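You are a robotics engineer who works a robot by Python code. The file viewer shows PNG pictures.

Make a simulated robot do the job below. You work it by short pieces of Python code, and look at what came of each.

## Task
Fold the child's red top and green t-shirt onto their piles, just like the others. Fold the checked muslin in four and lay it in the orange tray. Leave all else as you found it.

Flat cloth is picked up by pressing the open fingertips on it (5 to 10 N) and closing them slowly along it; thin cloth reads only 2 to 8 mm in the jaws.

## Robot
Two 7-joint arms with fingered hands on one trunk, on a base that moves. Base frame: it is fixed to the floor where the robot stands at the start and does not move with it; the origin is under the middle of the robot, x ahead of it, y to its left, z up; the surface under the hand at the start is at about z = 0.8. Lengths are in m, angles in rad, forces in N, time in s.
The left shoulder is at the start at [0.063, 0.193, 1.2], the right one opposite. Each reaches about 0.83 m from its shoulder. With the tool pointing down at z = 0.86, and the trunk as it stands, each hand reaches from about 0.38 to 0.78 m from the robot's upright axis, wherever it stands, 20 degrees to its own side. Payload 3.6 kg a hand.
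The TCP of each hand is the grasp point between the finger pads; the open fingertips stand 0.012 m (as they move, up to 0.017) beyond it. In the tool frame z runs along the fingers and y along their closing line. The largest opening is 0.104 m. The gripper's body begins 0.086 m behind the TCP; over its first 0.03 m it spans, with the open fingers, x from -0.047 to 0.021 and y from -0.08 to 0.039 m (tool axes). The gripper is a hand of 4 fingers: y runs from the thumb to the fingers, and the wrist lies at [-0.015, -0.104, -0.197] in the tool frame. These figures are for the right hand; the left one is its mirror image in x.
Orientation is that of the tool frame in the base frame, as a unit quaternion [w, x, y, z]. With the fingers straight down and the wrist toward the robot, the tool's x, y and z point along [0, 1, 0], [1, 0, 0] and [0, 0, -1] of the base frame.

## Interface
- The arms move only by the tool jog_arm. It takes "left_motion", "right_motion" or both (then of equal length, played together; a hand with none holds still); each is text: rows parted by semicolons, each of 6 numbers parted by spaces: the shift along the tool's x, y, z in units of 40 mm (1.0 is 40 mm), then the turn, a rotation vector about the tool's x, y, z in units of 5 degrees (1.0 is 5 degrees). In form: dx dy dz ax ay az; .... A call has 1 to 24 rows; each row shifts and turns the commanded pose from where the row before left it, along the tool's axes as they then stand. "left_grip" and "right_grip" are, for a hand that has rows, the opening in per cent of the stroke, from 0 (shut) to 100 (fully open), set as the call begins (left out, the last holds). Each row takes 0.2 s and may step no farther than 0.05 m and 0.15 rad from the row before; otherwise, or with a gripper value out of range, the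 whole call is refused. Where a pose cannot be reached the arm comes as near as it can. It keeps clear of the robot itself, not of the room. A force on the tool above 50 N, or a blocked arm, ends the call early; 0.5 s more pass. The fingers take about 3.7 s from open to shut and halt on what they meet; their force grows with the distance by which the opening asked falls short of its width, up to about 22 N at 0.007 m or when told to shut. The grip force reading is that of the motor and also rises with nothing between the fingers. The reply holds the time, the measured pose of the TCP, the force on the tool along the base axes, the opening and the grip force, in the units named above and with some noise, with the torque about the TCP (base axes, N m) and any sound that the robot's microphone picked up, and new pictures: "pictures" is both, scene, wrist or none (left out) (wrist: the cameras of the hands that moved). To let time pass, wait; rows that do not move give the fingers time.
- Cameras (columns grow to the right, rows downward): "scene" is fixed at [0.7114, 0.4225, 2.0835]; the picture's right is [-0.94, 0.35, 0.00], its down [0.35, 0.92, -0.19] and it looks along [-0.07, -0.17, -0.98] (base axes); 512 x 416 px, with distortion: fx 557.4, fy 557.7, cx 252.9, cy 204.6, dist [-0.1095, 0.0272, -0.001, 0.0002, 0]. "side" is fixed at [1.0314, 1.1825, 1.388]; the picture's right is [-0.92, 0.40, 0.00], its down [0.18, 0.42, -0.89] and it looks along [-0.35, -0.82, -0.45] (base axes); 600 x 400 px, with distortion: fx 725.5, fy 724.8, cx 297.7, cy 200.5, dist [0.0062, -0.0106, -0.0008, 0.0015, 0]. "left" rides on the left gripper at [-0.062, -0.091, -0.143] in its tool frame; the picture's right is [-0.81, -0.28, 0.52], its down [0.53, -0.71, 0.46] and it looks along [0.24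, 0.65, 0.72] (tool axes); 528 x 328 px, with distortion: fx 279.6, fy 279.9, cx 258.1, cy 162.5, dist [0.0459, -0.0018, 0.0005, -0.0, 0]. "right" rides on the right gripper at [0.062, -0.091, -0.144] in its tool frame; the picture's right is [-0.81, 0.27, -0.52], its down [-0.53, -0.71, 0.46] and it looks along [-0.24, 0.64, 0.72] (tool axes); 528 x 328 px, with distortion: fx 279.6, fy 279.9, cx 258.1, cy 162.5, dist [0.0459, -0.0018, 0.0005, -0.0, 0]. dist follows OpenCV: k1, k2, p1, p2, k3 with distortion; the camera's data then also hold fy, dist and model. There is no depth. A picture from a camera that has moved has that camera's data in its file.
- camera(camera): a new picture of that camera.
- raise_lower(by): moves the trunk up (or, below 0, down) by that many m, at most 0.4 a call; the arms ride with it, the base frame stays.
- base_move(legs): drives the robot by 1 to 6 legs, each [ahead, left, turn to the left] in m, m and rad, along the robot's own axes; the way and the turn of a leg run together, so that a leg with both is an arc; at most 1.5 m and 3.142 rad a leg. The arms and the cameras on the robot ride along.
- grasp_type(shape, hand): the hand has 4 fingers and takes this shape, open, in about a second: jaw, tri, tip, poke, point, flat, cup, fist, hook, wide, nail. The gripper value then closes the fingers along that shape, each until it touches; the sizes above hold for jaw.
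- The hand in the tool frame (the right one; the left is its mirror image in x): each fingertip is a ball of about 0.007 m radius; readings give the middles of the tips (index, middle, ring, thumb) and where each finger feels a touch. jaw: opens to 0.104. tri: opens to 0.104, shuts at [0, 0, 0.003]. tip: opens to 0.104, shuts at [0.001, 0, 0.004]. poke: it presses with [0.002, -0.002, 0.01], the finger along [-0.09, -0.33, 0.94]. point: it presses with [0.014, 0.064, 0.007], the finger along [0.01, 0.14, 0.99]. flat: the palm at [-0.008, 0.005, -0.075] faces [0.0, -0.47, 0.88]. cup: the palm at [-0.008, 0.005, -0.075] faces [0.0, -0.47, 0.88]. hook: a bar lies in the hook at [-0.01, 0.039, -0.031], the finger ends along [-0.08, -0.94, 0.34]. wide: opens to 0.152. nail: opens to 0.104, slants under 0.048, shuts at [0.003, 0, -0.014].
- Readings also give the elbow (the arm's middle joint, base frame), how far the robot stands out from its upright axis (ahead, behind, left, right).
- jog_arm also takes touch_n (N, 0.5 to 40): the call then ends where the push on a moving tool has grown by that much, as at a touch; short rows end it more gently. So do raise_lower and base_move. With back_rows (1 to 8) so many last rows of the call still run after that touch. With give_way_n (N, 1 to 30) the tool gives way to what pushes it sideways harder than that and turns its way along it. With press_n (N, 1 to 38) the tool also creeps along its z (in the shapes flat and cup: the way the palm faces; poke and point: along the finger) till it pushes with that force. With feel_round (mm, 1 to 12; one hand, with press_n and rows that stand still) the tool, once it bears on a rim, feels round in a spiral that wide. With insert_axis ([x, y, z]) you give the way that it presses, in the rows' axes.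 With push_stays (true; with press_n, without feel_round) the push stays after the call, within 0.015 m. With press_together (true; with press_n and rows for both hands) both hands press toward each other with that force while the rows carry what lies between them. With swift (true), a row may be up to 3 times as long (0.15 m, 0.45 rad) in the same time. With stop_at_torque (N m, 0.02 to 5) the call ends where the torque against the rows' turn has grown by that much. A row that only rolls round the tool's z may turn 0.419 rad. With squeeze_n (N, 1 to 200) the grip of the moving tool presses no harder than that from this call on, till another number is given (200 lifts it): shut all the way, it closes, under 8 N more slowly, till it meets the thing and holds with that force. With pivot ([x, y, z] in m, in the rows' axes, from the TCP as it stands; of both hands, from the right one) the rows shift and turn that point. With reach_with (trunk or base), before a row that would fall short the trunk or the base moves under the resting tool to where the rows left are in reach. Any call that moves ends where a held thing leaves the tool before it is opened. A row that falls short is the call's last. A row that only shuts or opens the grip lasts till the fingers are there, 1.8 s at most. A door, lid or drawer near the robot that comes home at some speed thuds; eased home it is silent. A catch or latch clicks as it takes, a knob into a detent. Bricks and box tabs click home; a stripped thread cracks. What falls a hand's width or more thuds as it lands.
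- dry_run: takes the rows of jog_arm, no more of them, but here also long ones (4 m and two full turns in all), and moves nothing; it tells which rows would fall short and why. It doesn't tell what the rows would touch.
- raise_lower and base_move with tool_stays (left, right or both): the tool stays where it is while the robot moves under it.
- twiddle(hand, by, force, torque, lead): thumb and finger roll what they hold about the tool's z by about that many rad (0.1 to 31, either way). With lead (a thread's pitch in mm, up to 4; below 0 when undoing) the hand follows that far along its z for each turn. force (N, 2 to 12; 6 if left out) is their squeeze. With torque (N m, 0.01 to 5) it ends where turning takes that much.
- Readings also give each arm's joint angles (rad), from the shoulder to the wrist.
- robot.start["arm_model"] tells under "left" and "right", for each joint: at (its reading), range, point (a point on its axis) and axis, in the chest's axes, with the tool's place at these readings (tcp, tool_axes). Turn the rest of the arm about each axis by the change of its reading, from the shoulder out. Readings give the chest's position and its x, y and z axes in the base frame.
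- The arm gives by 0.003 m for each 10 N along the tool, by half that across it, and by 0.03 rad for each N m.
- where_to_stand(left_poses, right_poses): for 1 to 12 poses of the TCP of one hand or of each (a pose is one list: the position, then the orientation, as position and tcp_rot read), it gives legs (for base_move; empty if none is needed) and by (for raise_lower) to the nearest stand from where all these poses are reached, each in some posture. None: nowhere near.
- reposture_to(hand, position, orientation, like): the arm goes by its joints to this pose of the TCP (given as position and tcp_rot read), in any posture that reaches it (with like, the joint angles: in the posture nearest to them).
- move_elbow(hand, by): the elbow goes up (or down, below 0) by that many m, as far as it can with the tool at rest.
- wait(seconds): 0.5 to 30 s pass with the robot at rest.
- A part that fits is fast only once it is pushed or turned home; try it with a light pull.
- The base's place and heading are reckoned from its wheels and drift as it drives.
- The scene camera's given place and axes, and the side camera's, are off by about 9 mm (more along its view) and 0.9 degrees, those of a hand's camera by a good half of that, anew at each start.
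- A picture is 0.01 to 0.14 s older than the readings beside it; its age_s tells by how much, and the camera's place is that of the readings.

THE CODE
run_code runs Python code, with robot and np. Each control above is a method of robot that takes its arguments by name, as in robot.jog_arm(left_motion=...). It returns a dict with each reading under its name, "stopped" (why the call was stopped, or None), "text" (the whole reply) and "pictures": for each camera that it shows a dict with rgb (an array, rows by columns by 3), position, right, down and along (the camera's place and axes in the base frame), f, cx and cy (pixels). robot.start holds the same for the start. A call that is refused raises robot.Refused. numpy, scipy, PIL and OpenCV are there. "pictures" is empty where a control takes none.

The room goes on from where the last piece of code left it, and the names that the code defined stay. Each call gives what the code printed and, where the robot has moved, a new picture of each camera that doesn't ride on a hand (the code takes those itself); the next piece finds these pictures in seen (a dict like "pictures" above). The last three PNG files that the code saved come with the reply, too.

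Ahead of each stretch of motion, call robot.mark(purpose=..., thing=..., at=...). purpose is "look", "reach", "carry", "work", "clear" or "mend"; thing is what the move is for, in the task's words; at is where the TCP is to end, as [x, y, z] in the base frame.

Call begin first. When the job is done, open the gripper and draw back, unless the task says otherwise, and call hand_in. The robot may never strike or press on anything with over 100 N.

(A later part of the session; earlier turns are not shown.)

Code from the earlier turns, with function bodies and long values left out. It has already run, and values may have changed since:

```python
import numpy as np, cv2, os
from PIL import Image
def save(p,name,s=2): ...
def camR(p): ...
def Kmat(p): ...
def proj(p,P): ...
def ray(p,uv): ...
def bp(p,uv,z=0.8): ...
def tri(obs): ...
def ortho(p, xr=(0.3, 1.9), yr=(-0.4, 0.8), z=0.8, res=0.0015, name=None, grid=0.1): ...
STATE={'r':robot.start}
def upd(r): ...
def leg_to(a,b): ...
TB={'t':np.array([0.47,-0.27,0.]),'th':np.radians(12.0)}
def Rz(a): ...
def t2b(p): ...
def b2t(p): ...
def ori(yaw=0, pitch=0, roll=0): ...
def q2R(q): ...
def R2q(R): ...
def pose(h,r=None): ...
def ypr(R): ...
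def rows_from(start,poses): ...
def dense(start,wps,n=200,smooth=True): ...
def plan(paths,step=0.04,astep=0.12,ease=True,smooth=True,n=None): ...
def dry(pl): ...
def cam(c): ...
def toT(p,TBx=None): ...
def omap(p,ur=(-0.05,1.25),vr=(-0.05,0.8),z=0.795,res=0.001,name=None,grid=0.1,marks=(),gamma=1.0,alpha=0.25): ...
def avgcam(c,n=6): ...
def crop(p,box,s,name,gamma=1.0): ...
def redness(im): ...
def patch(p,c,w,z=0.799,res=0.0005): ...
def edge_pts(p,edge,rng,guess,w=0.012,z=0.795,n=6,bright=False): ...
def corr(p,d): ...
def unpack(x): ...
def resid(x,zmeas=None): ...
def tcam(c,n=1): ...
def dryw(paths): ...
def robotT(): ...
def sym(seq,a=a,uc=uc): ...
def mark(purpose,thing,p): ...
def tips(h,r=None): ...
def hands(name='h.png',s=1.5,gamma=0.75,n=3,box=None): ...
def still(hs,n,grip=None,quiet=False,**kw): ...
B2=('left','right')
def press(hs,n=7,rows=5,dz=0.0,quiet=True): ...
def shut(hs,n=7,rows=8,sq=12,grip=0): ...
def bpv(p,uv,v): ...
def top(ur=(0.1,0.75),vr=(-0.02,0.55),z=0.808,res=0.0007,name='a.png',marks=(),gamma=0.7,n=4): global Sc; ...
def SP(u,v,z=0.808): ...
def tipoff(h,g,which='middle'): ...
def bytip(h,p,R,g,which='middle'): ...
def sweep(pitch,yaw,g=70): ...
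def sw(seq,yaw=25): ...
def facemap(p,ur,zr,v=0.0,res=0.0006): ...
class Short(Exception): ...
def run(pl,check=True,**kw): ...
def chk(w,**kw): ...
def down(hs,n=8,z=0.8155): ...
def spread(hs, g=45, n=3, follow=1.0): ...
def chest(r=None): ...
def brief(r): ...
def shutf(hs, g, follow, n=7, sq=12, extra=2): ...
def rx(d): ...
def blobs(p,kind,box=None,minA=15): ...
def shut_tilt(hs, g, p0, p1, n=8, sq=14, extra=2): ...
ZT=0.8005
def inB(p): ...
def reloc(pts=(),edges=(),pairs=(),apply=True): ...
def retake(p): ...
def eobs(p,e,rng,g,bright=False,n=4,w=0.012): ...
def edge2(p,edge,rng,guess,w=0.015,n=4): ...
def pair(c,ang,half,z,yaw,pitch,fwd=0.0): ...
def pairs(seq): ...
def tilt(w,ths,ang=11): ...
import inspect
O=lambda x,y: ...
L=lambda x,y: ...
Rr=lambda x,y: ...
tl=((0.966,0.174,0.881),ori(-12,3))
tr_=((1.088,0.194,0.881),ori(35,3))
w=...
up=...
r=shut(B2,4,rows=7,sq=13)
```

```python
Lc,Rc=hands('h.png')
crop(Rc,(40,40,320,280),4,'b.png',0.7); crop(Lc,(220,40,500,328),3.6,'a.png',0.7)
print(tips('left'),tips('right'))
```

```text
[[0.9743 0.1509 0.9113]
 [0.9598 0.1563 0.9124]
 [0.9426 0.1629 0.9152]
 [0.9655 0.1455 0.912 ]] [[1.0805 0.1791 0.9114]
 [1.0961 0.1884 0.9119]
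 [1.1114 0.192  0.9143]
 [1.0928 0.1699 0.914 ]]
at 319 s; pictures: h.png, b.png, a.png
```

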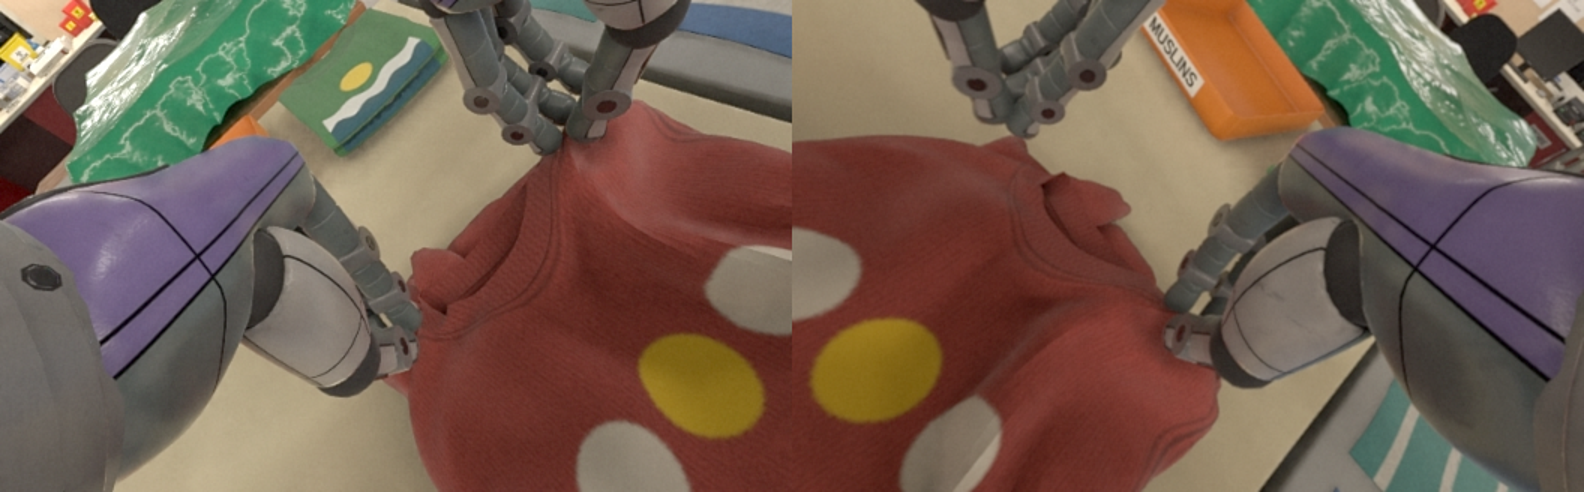

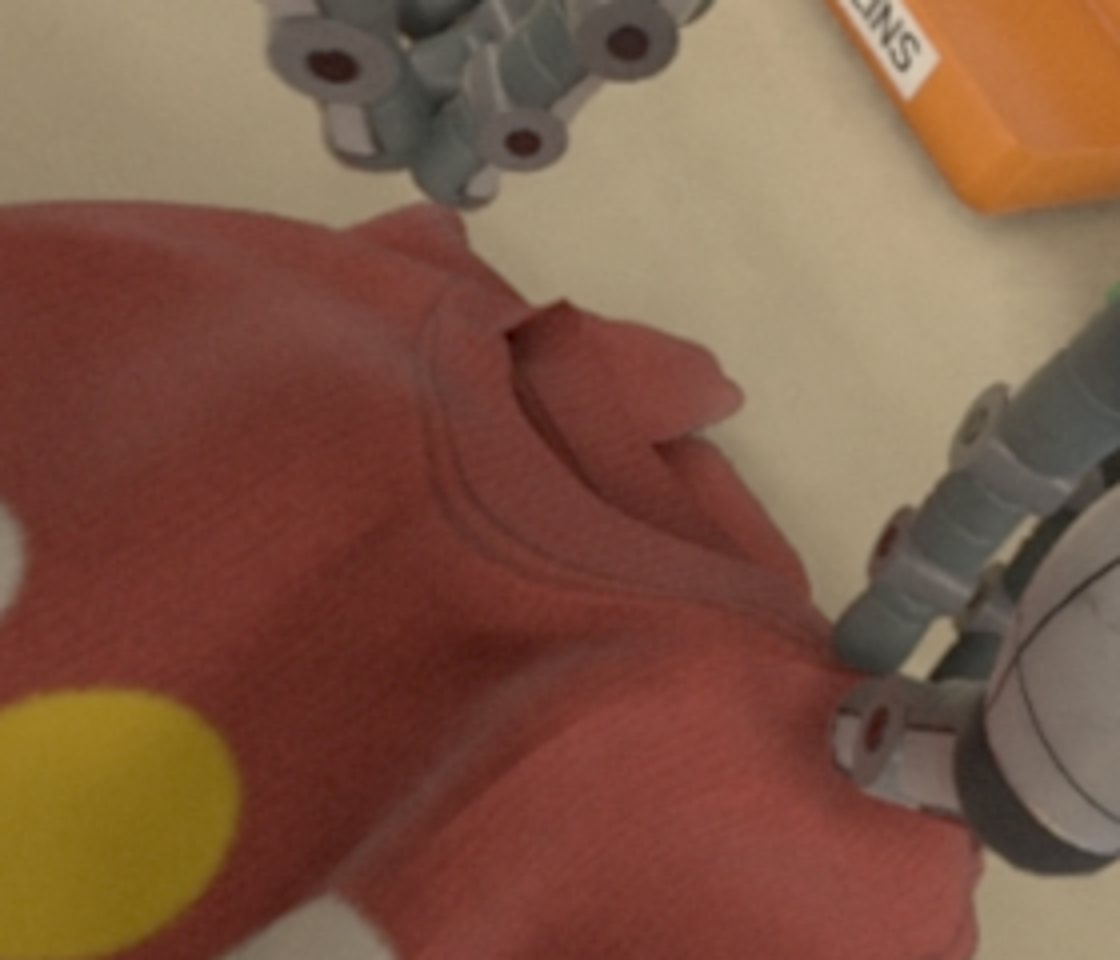

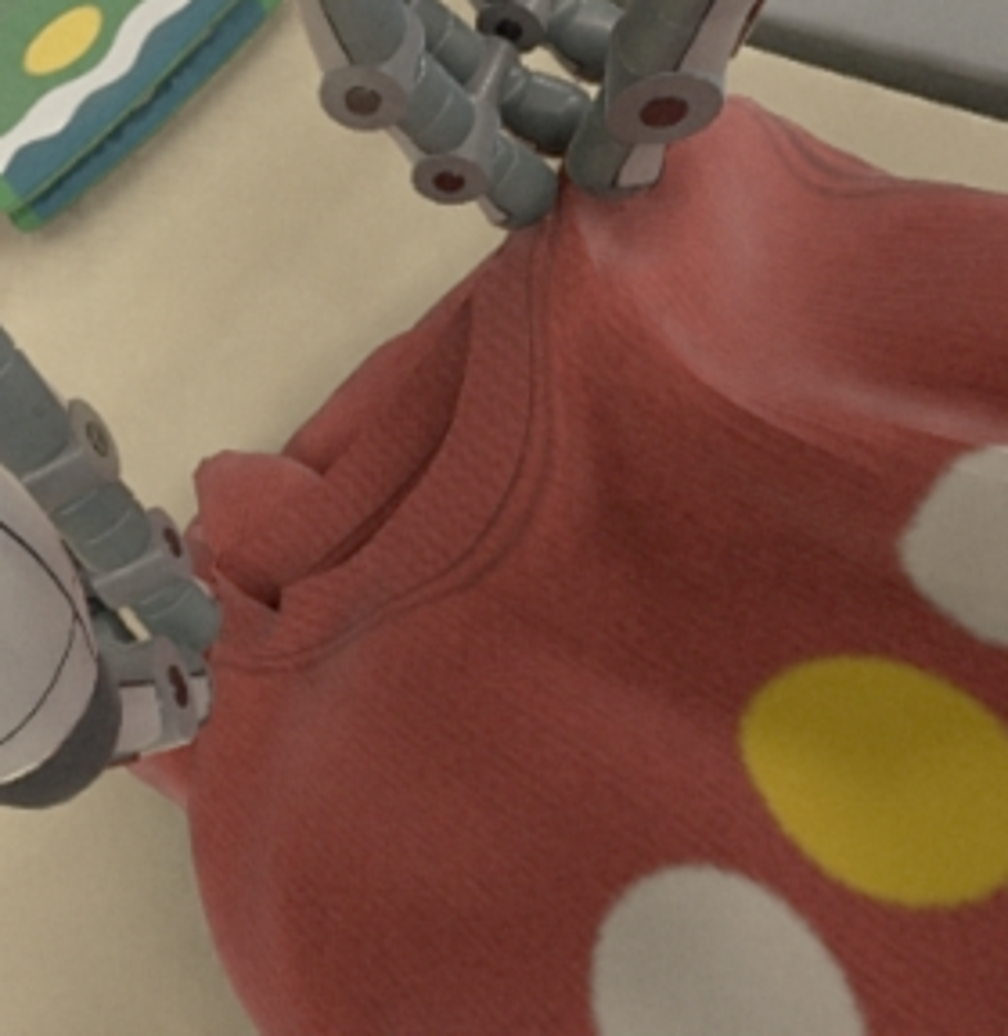

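```python
L=lambda x,y:(Lc,np.array([220+x/3.6,40+y/3.6])); Rr=lambda x,y:(Rc,np.array([40+x/4,40+y/4]))
print('collar tip',tri([L(218,568),Rr(565,302)]))
print('inner corner',tri([L(280,608),Rr(507,335)]))
print('stitch',tri([L(270,665),Rr(428,335)]))
print('cuff',tri([L(203,462),Rr(742,395)]), 'V',tri([L(325,475),Rr(652,445)]))
print('yellow',tri([(Lc,blobs(Lc,'yellow')[-1][0]),(Rc,blobs(Rc,'yellow')[-1][0])]))
```

```text
collar tip (array([0.9805, 0.1926, 0.8674]), [np.float64(0.0011960531228881327), np.float64(0.0011960531228881286)])
inner corner (array([0.9863, 0.174 , 0.8676]), [np.float64(0.0025014799815398854), np.float64(0.002501479981539823)])
stitch (array([0.9755, 0.1679, 0.8568]), [np.float64(0.000361459829582958), np.float64(0.0003614598295831046)])
cuff (array([0.9907, 0.2681, 0.817 ]), [np.float64(0.0010390553143823902), np.float64(0.0010390553143823594)]) V (array([1.0148, 0.1991, 0.8587]), [np.float64(0.0013194674037566411), np.float64(0.0013194674037566116)])
yellow (array([1.0446, 0.0795, 0.8616]), [np.float64(0.0005187080849745497), np.float64(0.0005187080849745546)])
at 319 s; pictures: none, as the robot has not moved
```

```python
w={'left':[((0.975,0.176,0.908),ori(-14,-6))]}
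w2={'left':[((0.975,0.177,0.879),ori(-14,-7))]}
print(chk({'left':w['left']+w2['left']}))
mark('mend','red top',(0.975,0.177,0.865))
run(plan(w,n=6),grip={'left':42},quiet=True)
run(plan(w2,step=0.012),quiet=True)
try: down(['left'],5,0.865)
except Short as ex: print(ex)
print(tips('left'))
Lc,Rc=hands('h.png')
```

```text
every row is in reach
press left p [0.9761 0.1763 0.8688] F [1.  0.5 6.3] centre of load (tool) [-0.001  0.023 -0.   ] None
[[0.9877 0.202  0.862 ]
 [0.9724 0.2062 0.861 ]
 [0.9559 0.2114 0.8658]
 [0.9693 0.1474 0.8694]]
at 326 s; pictures: scene, side, h.png
```

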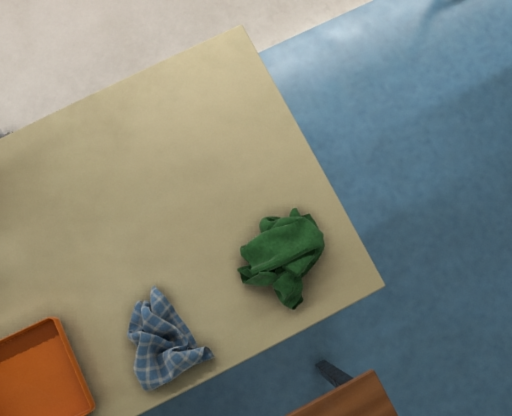

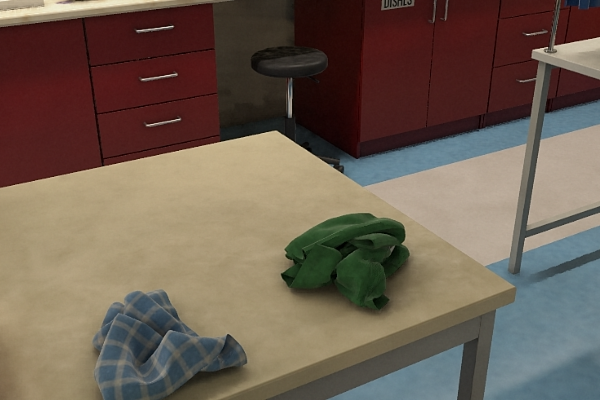

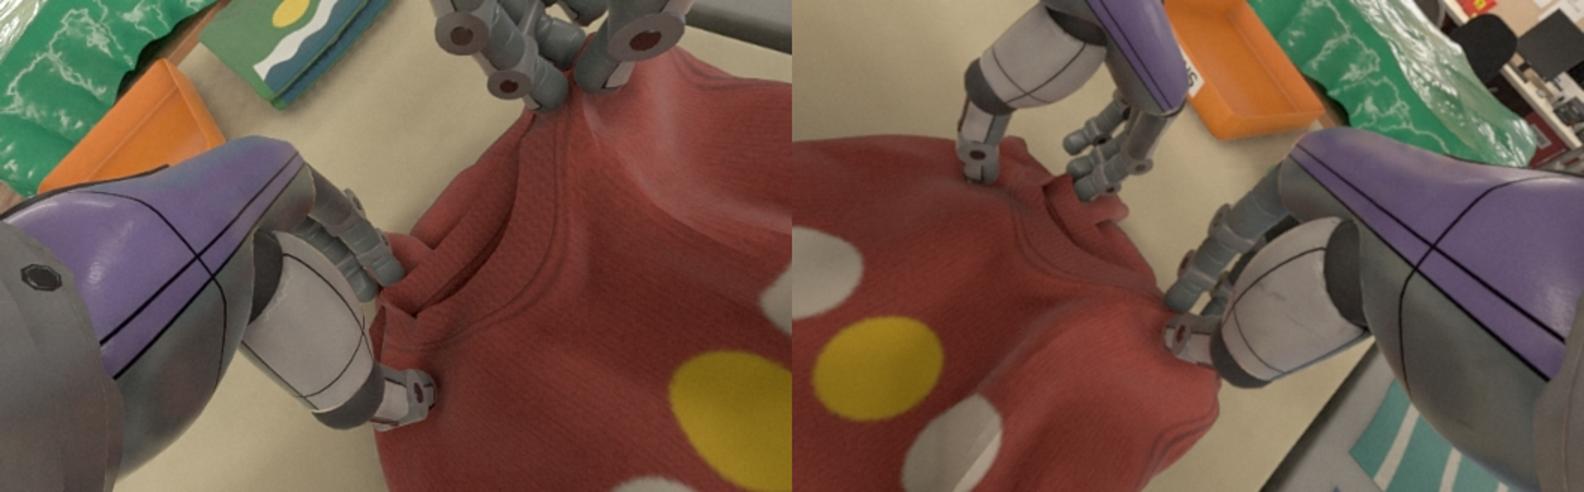

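```python
p,R=pose('left'); pl=[]
for i in range(1,11):
    f=min(1,i/4); pl.append((p+np.array([0.0008,0.004,-0.003*f])*[min(1,i/8),min(1,i/8),1],ori(-14,-7+5*f)))
r=upd(robot.jog_arm(left_motion=rows_from(pose('left'),pl),left_grip=0,press_n=4.5,squeeze_n=13)); brief(r); print(r['left_fingertips'])
Lc,Rc=hands('a.png')
if r['left_grip_force']>8:
    run(plan({'left':[((0.975,0.16,0.915),ori(-14,2))]},step=0.015))
    Lc,Rc=hands('h.png')
```

```text
t=328.8 stopped=None
  left: p=[0.9757 0.1794 0.8666] ypr=[-13.9  -2.7  -0. ] F=[0.1 0.4 4.3] open=0.0011 grip=13.1
  right: p=[1.0914 0.1736 0.9156] ypr=[34.5  2.9 -0.1] F=[ 0.1  0.7 -0.1] open=0.0046 grip=13.5 
  left joints allow a turn about the tool's z of: [2.094, -1.396]
  elbows [ 0.728 -0.096  1.   ] [ 1.375 -0.115  1.104] trunk [-0.482, 0.054]
[[-0.0061, 0.0231, 0.0038], [0.0113, 0.0011, 0.0053], [0.0283, 0.003, 0.0009], [-0.0005, -0.0044, 0.0041]]
t=330.8 stopped=None
  left: p=[0.975  0.1601 0.9129] ypr=[-14.    1.9   0.3] F=[ 0.   0.2 -0.1] open=0.0008 grip=13.0
  right: p=[1.0915 0.1739 0.9155] ypr=[34.5  2.9 -0.1] F=[-0.2  0.7  0. ] open=0.0046 grip=13.2 
  left joints allow a turn about the tool's z of: [3.491, -1.222]
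  elbows [ 0.718 -0.103  0.997] [ 1.375 -0.115  1.104] trunk [-0.482, 0.054]
at 331 s; pictures: scene, side, a.png, h.png
```

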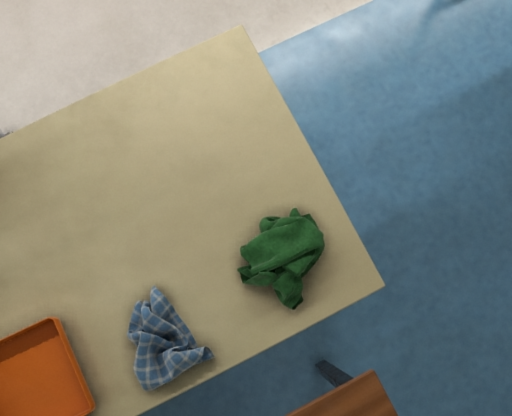

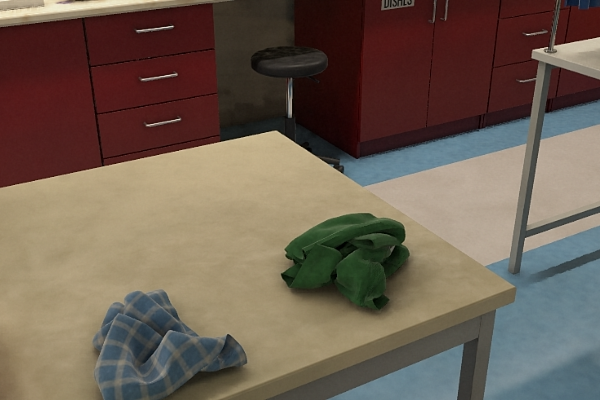

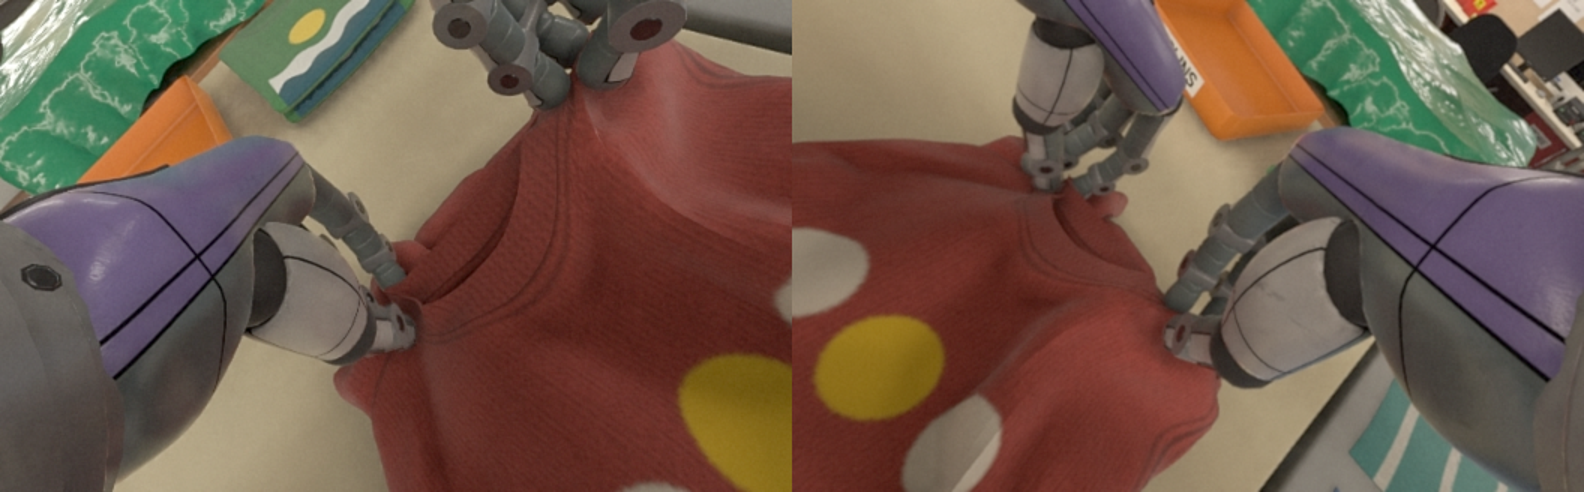

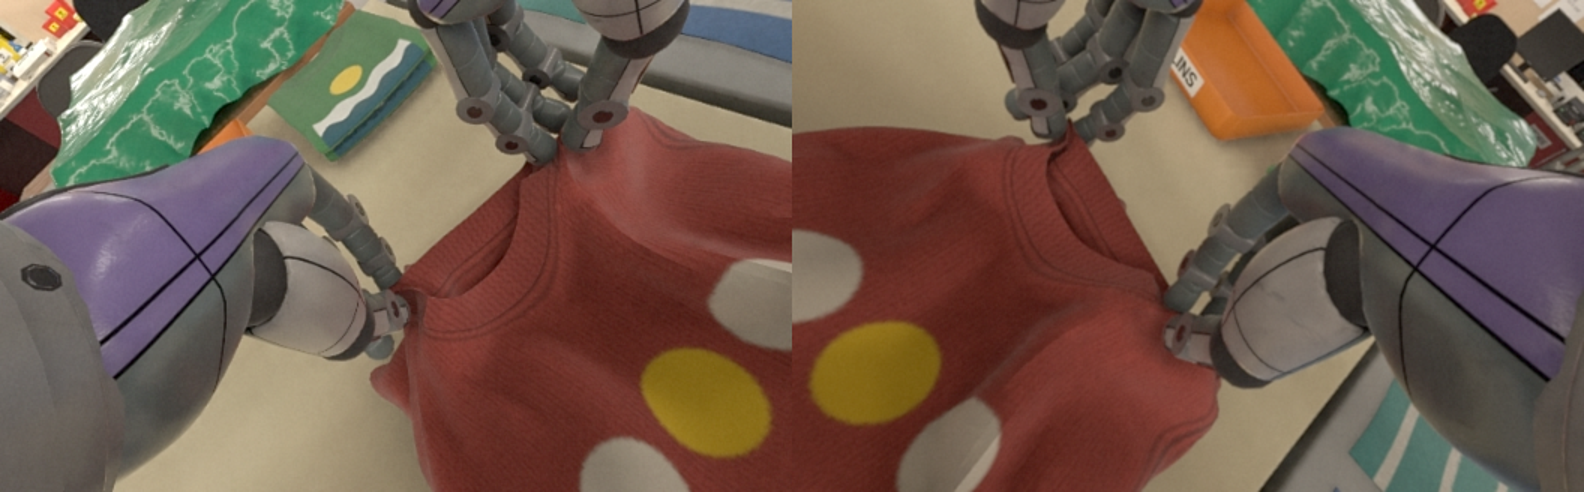

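```python
print(STATE['r']['left_fingertips'])
up=pairs([((1.036,0.135),7,0.0585,0.97,23,4),((1.038,0.115),6,0.0585,1.04,23,9),((1.03,0.14),4,0.0585,1.13,22,18),((1.01,0.21),2,0.0585,1.24,22,28)])
print(chk(up))
mark('mend','red top',up['left'][-1][0])
run(plan(up,step=0.026))
Lc,Rc=hands('h.png'); print(STATE['r']['left_fingertips'])
```

```text
[[-0.0059, 0.02, 0.0025], [0.0105, -0.0027, 0.0017], [0.0286, 0.0046, -0.0005], [-0.0018, 0.006, 0.0005]]
every row is in reach
t=334.5 stopped=None
  left: p=[0.9518 0.2084 1.2401] ypr=[-19.9  28.   -0. ] F=[-0.1 -0.3 -0.7] open=0.0008 grip=12.9
  right: p=[1.0689 0.2122 1.2404] ypr=[24.  27.9 -0. ] F=[ 0.3 -0.1 -0.5] open=0.0043 grip=13.1 
  left joints allow a turn about the tool's z of: [3.665, -0.524] | right joints allow a turn about the tool's z of: [2.269, -3.665]
  elbows [0.683 0.012 1.15 ] [ 1.364 -0.048  1.188] trunk [-0.482, 0.054]
[[-0.0059, 0.02, 0.0025], [0.0097, -0.0038, 0.0021], [0.0286, 0.0046, -0.0005], [-0.0018, 0.006, 0.0005]]
at 335 s; pictures: scene, side, h.png
```

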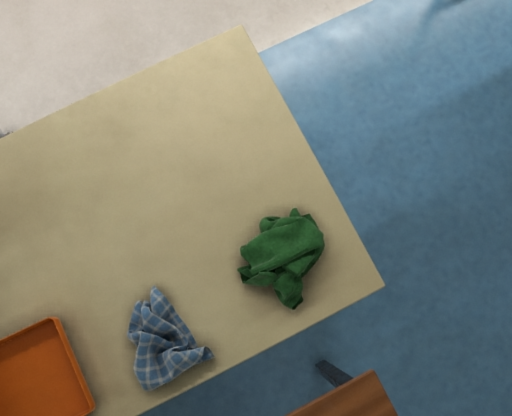

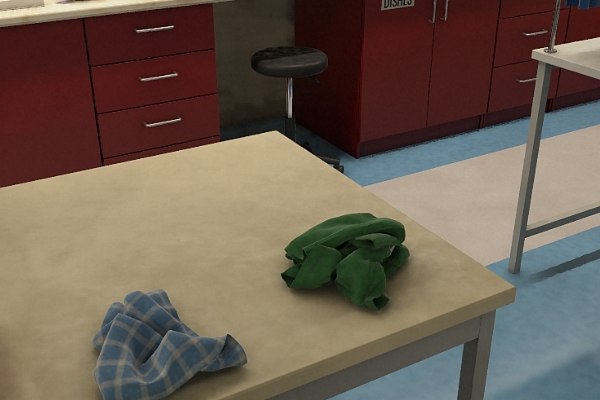

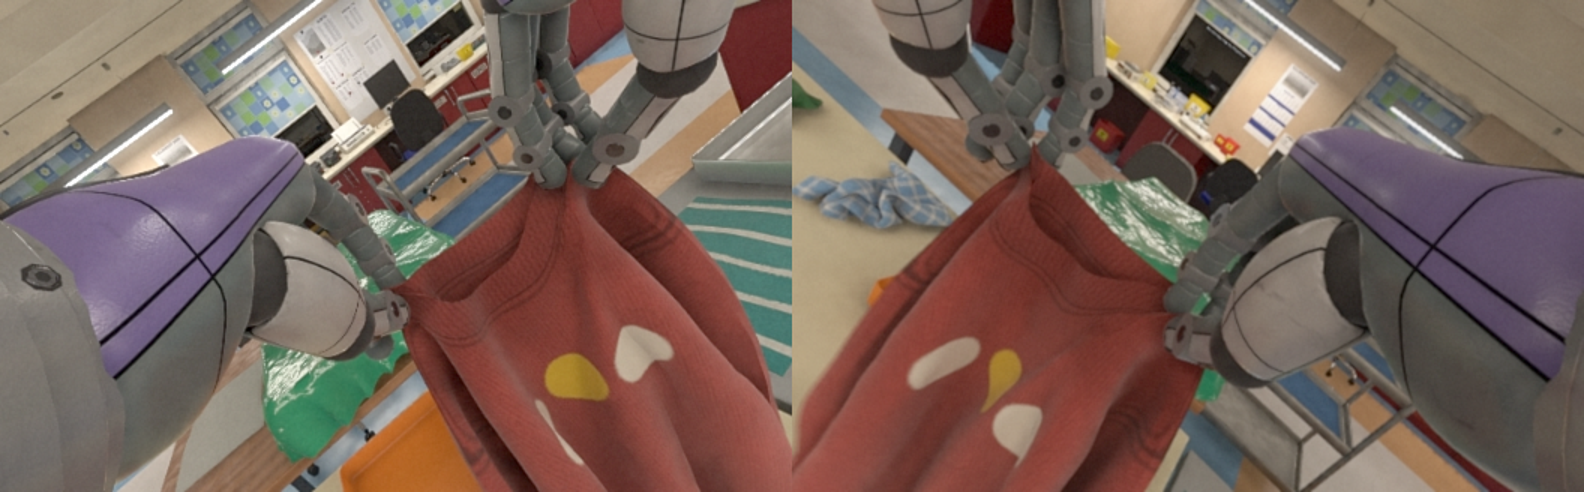

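```python
mark('mend','red top',(0.44,0.20,1.24))
r=upd(robot.base_move(legs=[[0.0,0.46,0.0]])); brief(r); print(robotT())
Lc,Rc=hands('h.png'); Sc=tcam('scene',3); Dc=tcam('side',3)
```

```text
t=339.0 stopped=None
  left: p=[0.4799 0.1911 1.24  ] ypr=[-19.3  28.1  -0.1] F=[-0.4 -0.1 -0.6] open=0.0008 grip=13.1
  right: p=[0.5965 0.1959 1.2401] ypr=[24.5 27.9 -0.2] F=[-0.2 -0.2 -0.7] open=0.0035 grip=13.0
  elbows [ 0.214 -0.007  1.15 ] [ 0.896 -0.061  1.188] trunk [-0.482, 0.054]
(array([ 0.4841, -0.3261]), np.float64(2.6994289110490968))
at 340 s; pictures: scene, side, h.png
```

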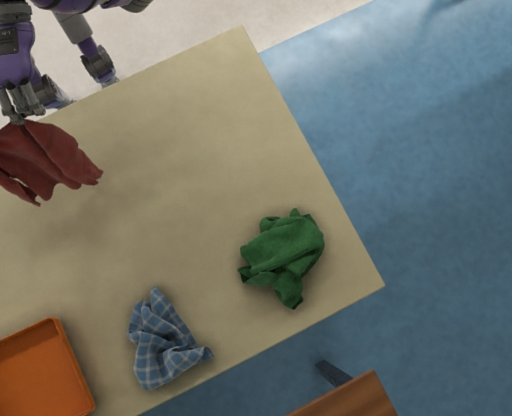

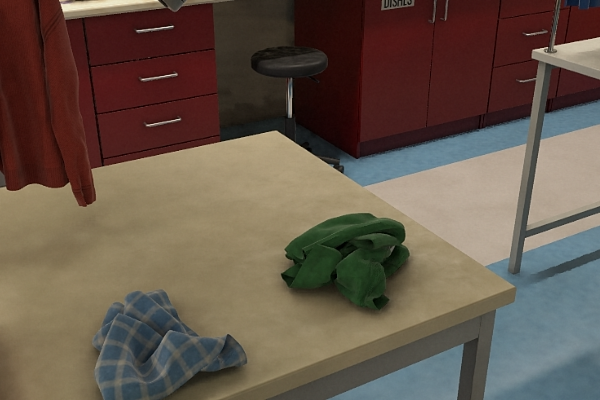

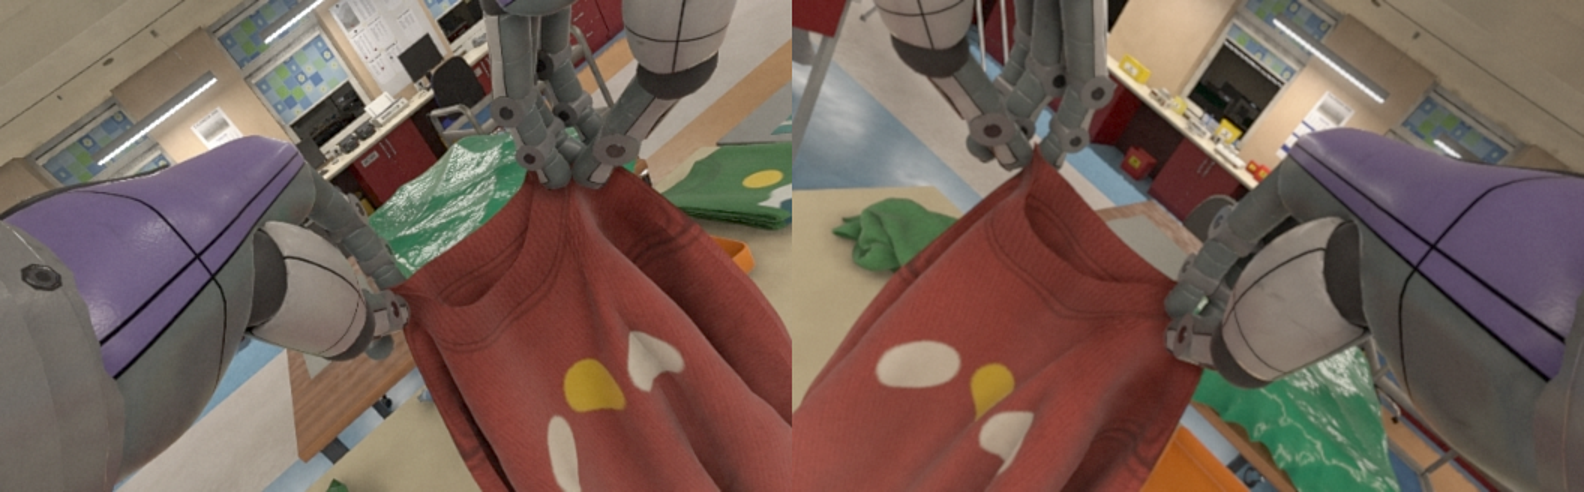

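```python
crop(Dc,(0,0,200,240),4,'a.png',0.6)
seq=[((0.51,0.33),0,0.0585,1.225,22,28),((0.49,0.425),0,0.0585,1.195,22,30),((0.485,0.405),0,0.0585,1.15,22,30),((0.485,0.32),0,0.0585,1.065,22,30),((0.485,0.21),0,0.0585,0.96,22,32),((0.485,0.105),0,0.0585,0.87,22,34),((0.485,0.045),0,0.0585,0.832,22,35)]
print(chk(pairs(seq)))
mark('mend','red top',(0.4265,0.045,0.832))
run(plan(pairs(seq),step=0.027))
Dc=tcam('side',3); crop(Dc,(0,120,260,300),4,'b.png',0.6); top(ur=(0.2,0.8),vr=(-0.03,0.5),res=0.0007,name='c.png');
```

```text
every row is in reach
t=349.4 stopped=None
  left: p=[0.4276 0.0452 0.8315] ypr=[-22.1  34.9   0.2] F=[-0.5  0.  -0.5] open=0.0008 grip=12.7
  right: p=[0.5431 0.0447 0.8314] ypr=[22.2 35.1  0. ] F=[ 0.1 -0.  -0.4] open=0.0035 grip=13.0 
  left joints allow a turn about the tool's z of: [1.92, -0.175] | right joints allow a turn about the tool's z of: [0.349, -1.92]
  elbows [ 0.191 -0.379  0.973] [ 0.82  -0.347  0.99 ] trunk [-0.482, 0.054]
at 349 s; pictures: scene, side, a.png, b.png, c.png
```

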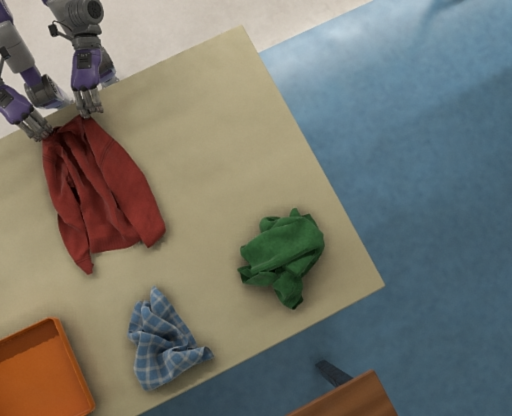

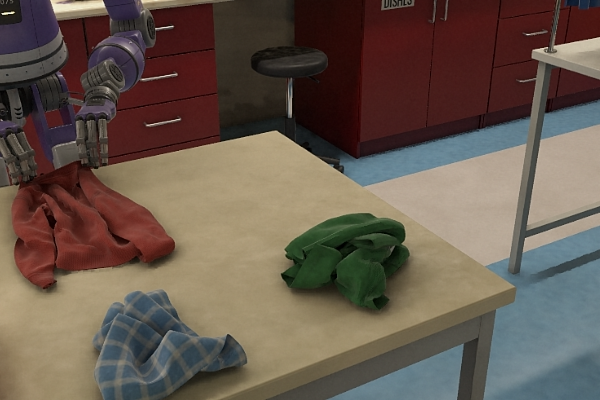

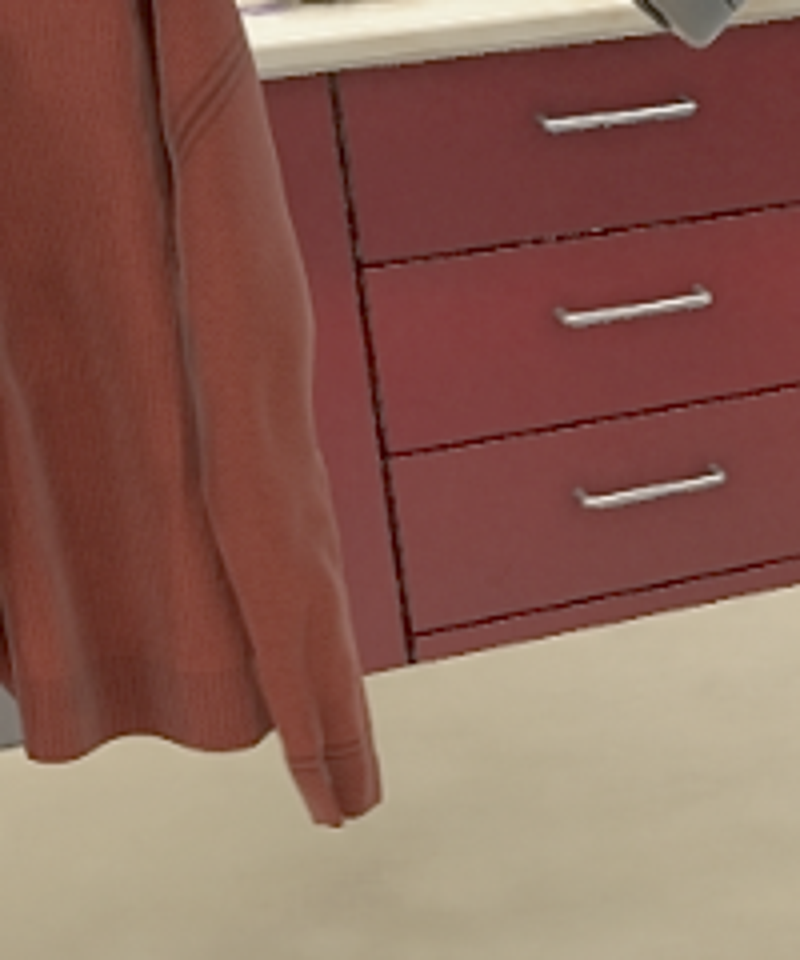

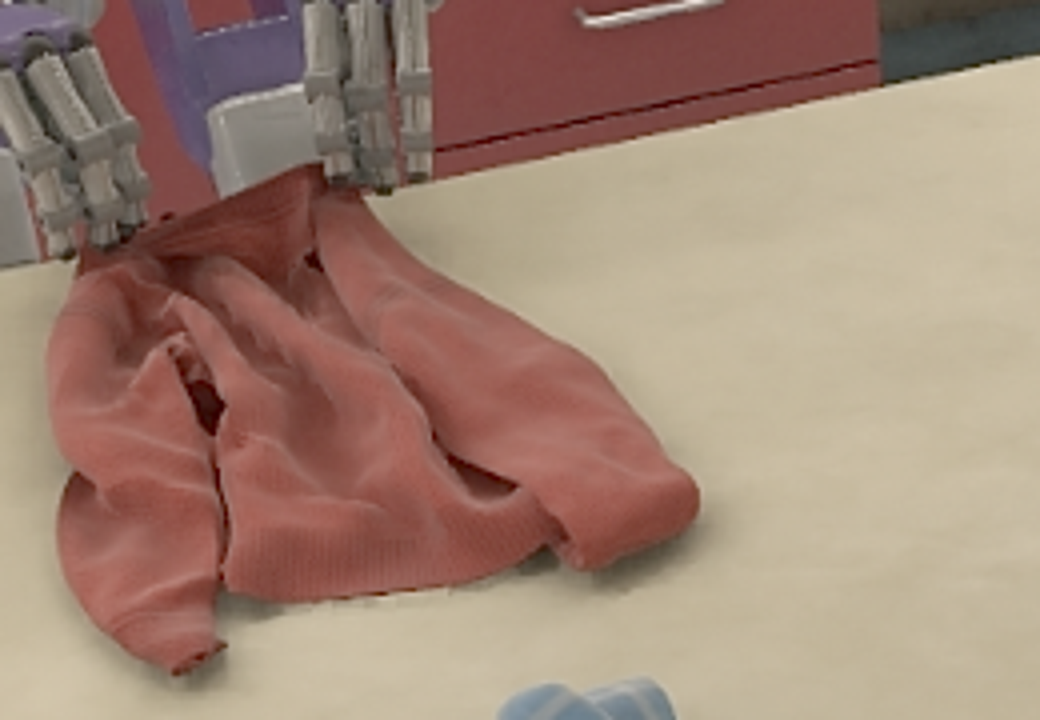

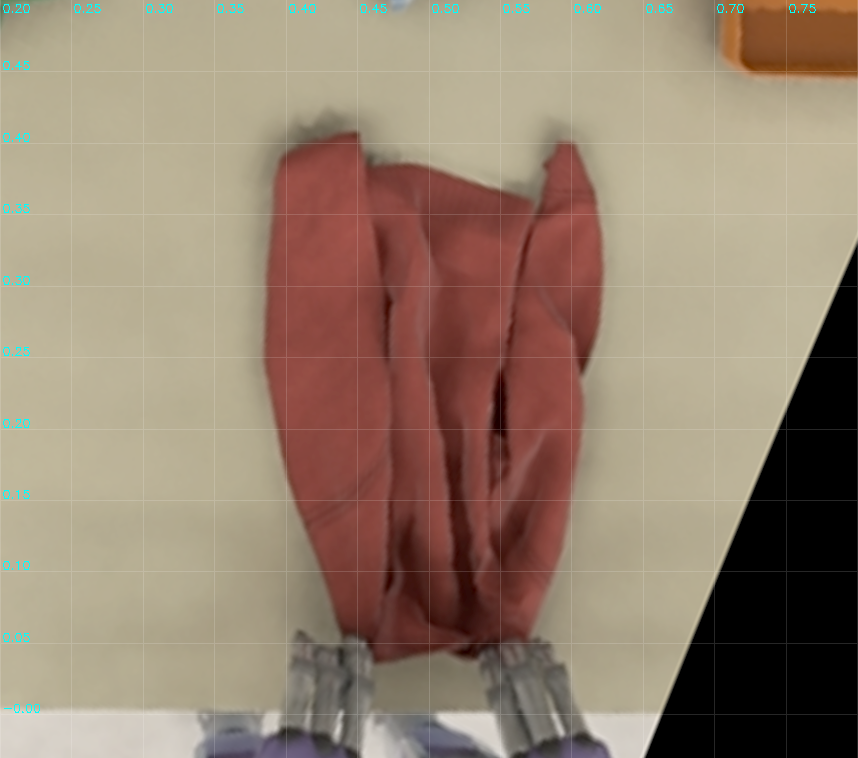

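```python
mark('clear','red top',(0.40,0.27,1.0))
still(B2,5,grip=26,quiet=True)
pL,RL=pose('left'); pR,RR=pose('right')
w={'left':[(pL+[-0.008,-0.018,0.035],RL),((0.405,0.10,0.94),ori(-15,20)),((0.385,0.27,1.01),ori(-5,3))],'right':[(pR+[0.008,-0.018,0.035],RR),((0.58,0.10,0.94),ori(15,20)),((0.62,0.27,1.01),ori(5,3))]}
print(chk(w))
run(plan(w,step=0.035),grip={'left':36,'right':36},quiet=True)
mark('reach','red top',(0.42,0.395,0.815))
r=upd(robot.raise_lower(by=-0.10)); brief(r); print(chest())
Lc,Rc=hands('h.png'); top(ur=(0.2,0.8),vr=(-0.03,0.5),res=0.0007,name='c.png'); Dc=tcam('side',3); crop(Dc,(0,120,260,310),4,'b.png',0.6)
```

```text
every row is in reach
t=355.8 stopped=None
  left: p=[0.3851 0.2694 0.9127] ypr=[-5.   3.4 -0.5] F=[ 0.2 -0.  -0.3] open=0.0365 grip=0.1
  right: p=[0.6203 0.2699 0.9118] ypr=[4.8 3.2 0.2] F=[0.2 0.2 0.1] open=0.0362 grip=0.0
  elbows [ 0.251 -0.045  0.924] [ 0.774 -0.038  0.932] trunk [-0.382, 0.154]
(array([ 0.4824, -0.2691,  1.1582]), np.float64(29.60383080167326), {'left': array([ 0.2892, -0.261 ,  1.1483]), 'right': array([ 0.6739, -0.2425,  1.1483])})
at 356 s; pictures: scene, side, h.png, c.png, b.png
```

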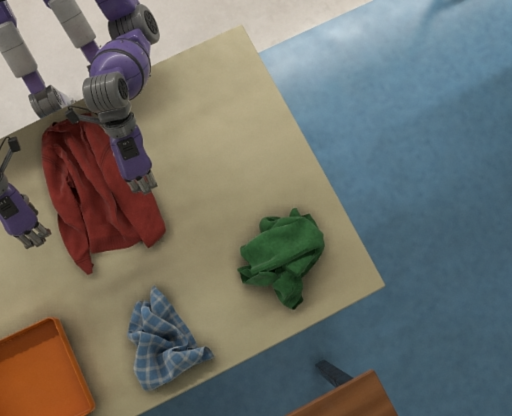

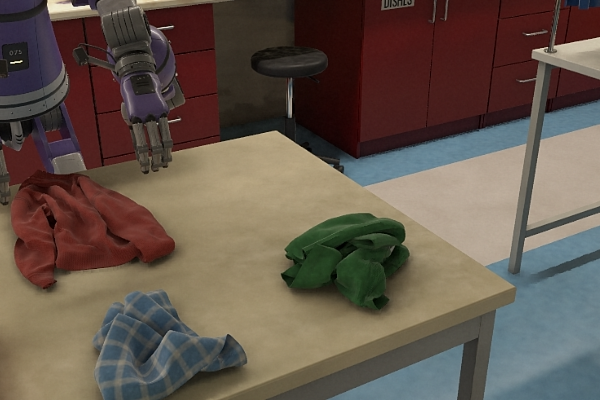

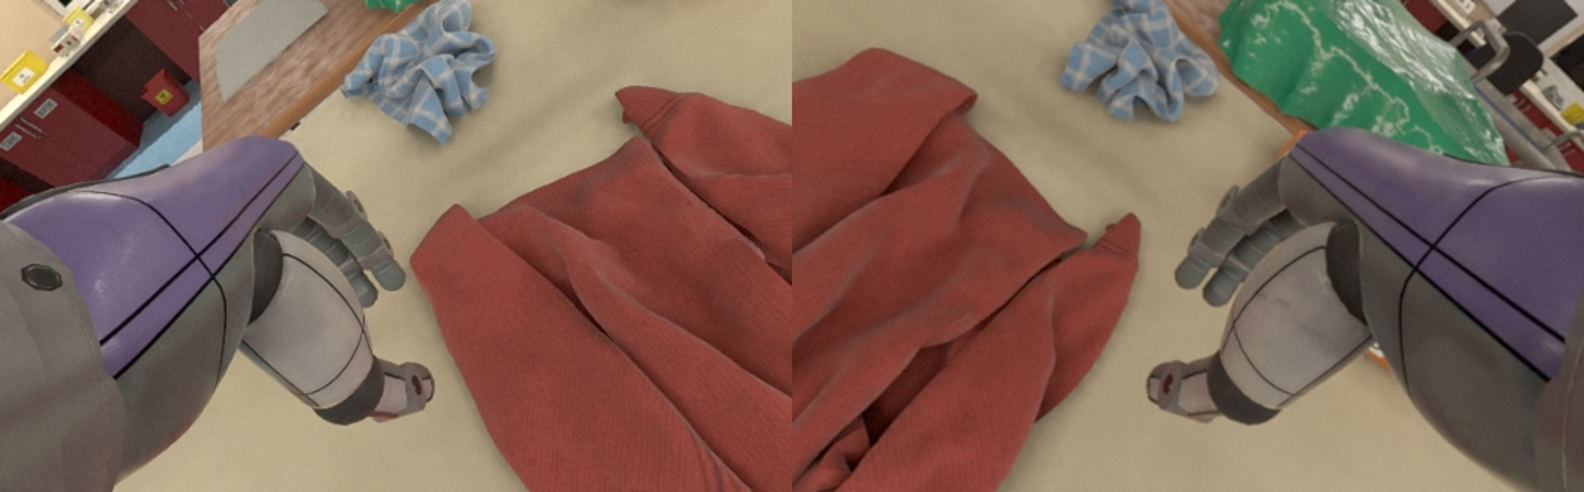

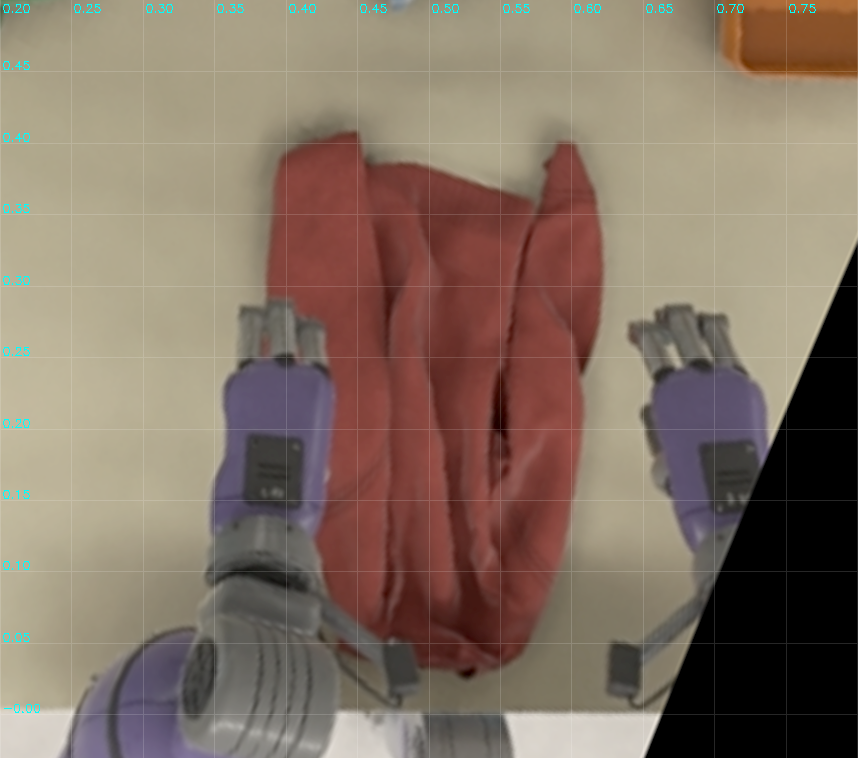

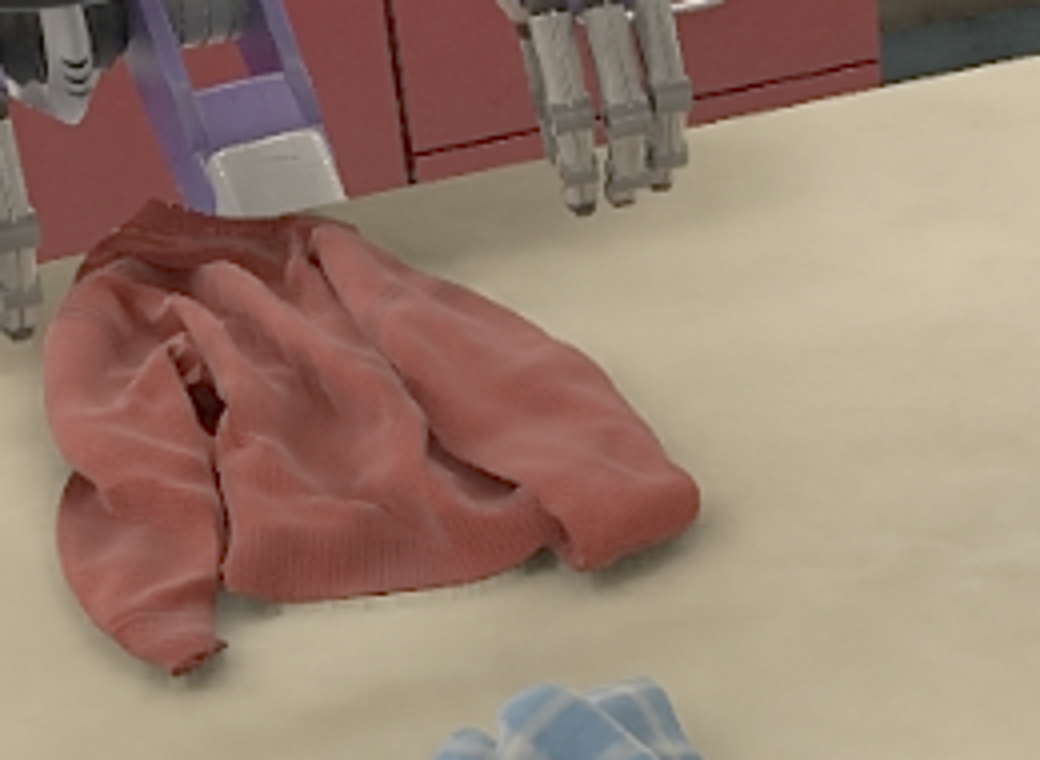

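```python
HL=lambda x,y:(Lc,np.array([x/1.5,y/1.5])); HR=lambda x,y:(Rc,np.array([(x-792)/1.5,y/1.5]))
SO=lambda u,v,z=0.808:(Sc,proj(Sc,[u,v,z])[0])
prs=[]
for l,r_,s in [((620,91),(1133,213),(0.598,0.400)),((458,205),(975,95),(0.450,0.407)),((642,138),(1086,236),(0.573,0.358)),((411,258),(877,48),(0.396,0.39))]:
    X,e=tri([HL(*l),HR(*r_)]); print(X,np.round(e,4),'scene',bp(*SO(*s),X[2]))
    prs+=[(*HL(*l),*SO(*s)),(*HR(*r_),*SO(*s))]
DD=lambda x,y:(Dc,np.array([x/4,120+y/4]))
print('left tips',tips('left')[:3],'side px',[np.round((proj(Dc,t)[0]-[0,120])*4) for t in tips('left')[:3]],[np.round((proj(Dc,t)[0]-[0,120])*4) for t in tips('right')[:3]])
print('scene ortho of tips',[np.round(bp(Sc,proj(Sc,t)[0],0.808)[:2],3) for h in B2 for t in tips(h)[:3]])
```

```text
[0.5834 0.405  0.8092] [0.0014 0.0014] scene [0.5977 0.4002 0.8092]
[0.4404 0.4083 0.8078] [0.0009 0.0009] scene [0.45   0.407  0.8078]
[0.5646 0.3602 0.8062] [0.0016 0.0016] scene [0.5734 0.3576 0.8062]
[0.3861 0.3851 0.813 ] [0.0001 0.0001] scene [0.3957 0.391  0.813 ]
left tips [[0.393  0.2953 0.91  ]
 [0.376  0.2962 0.9103]
 [0.3601 0.2977 0.9131]] side px [array([597., 190.]), array([637., 181.]), array([675., 168.])] [array([ 37., 313.]), array([ -8., 325.]), array([-59., 326.])]
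scene ortho of tips [array([0.401, 0.265]), array([0.382, 0.266]), array([0.365, 0.267]), array([0.639, 0.266]), array([0.657, 0.267]), array([0.677, 0.267])]
at 356 s; pictures: none, as the robot has not moved
```

```python
import copy
TB_old=copy.deepcopy(TB)
# add the muslin's near tip as a farther common point
s=reloc(pairs=prs,apply=False); print(s.x,TB['t'],TB['th'])
def shiftT(du,dv):
    TB['t']=TB['t']+np.array([du,dv,0])
p0=pose('left')[0].copy(); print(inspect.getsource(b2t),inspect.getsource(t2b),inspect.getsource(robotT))
```

```text
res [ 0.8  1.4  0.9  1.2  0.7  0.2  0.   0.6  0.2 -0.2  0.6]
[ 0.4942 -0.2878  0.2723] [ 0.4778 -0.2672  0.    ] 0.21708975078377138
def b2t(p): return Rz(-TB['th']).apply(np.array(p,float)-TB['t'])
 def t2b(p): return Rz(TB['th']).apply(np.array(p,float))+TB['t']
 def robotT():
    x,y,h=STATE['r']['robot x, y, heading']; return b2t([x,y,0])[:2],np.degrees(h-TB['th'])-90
at 356 s; pictures: none, as the robot has not moved
```

```python
a=omap(Lc,ur=(0.1,0.9),vr=(0.45,0.8),z=ZT,res=0.0007,grid=0.05,gamma=0.8,alpha=0.15)
b=omap(Rc,ur=(0.1,0.9),vr=(0.45,0.8),z=ZT,res=0.0007,grid=0.05,gamma=0.8,alpha=0.15)
c=omap(Sc,ur=(0.1,0.9),vr=(0.45,0.8),z=ZT,res=0.0007,grid=0.05,gamma=0.8,alpha=0.15)
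Image.fromarray(np.concatenate([a,b,c],0)).save('c.png')
im=Image.fromarray((255*(Sc['rgb']/255.)**0.6).astype(np.uint8)).crop((0,130,200,280)).resize((1200,900),Image.BICUBIC)
from PIL import ImageDraw
d=ImageDraw.Draw(im)
for h in B2:
    for t in tips(h):
        x,y=(proj(Sc,t)[0]+0.5-[0,130])*6; d.ellipse([x-4,y-4,x+4,y+4],outline=(0,255,255))
im.save('a.png')
```

```text
at 356 s; pictures: c.png, a.png
```

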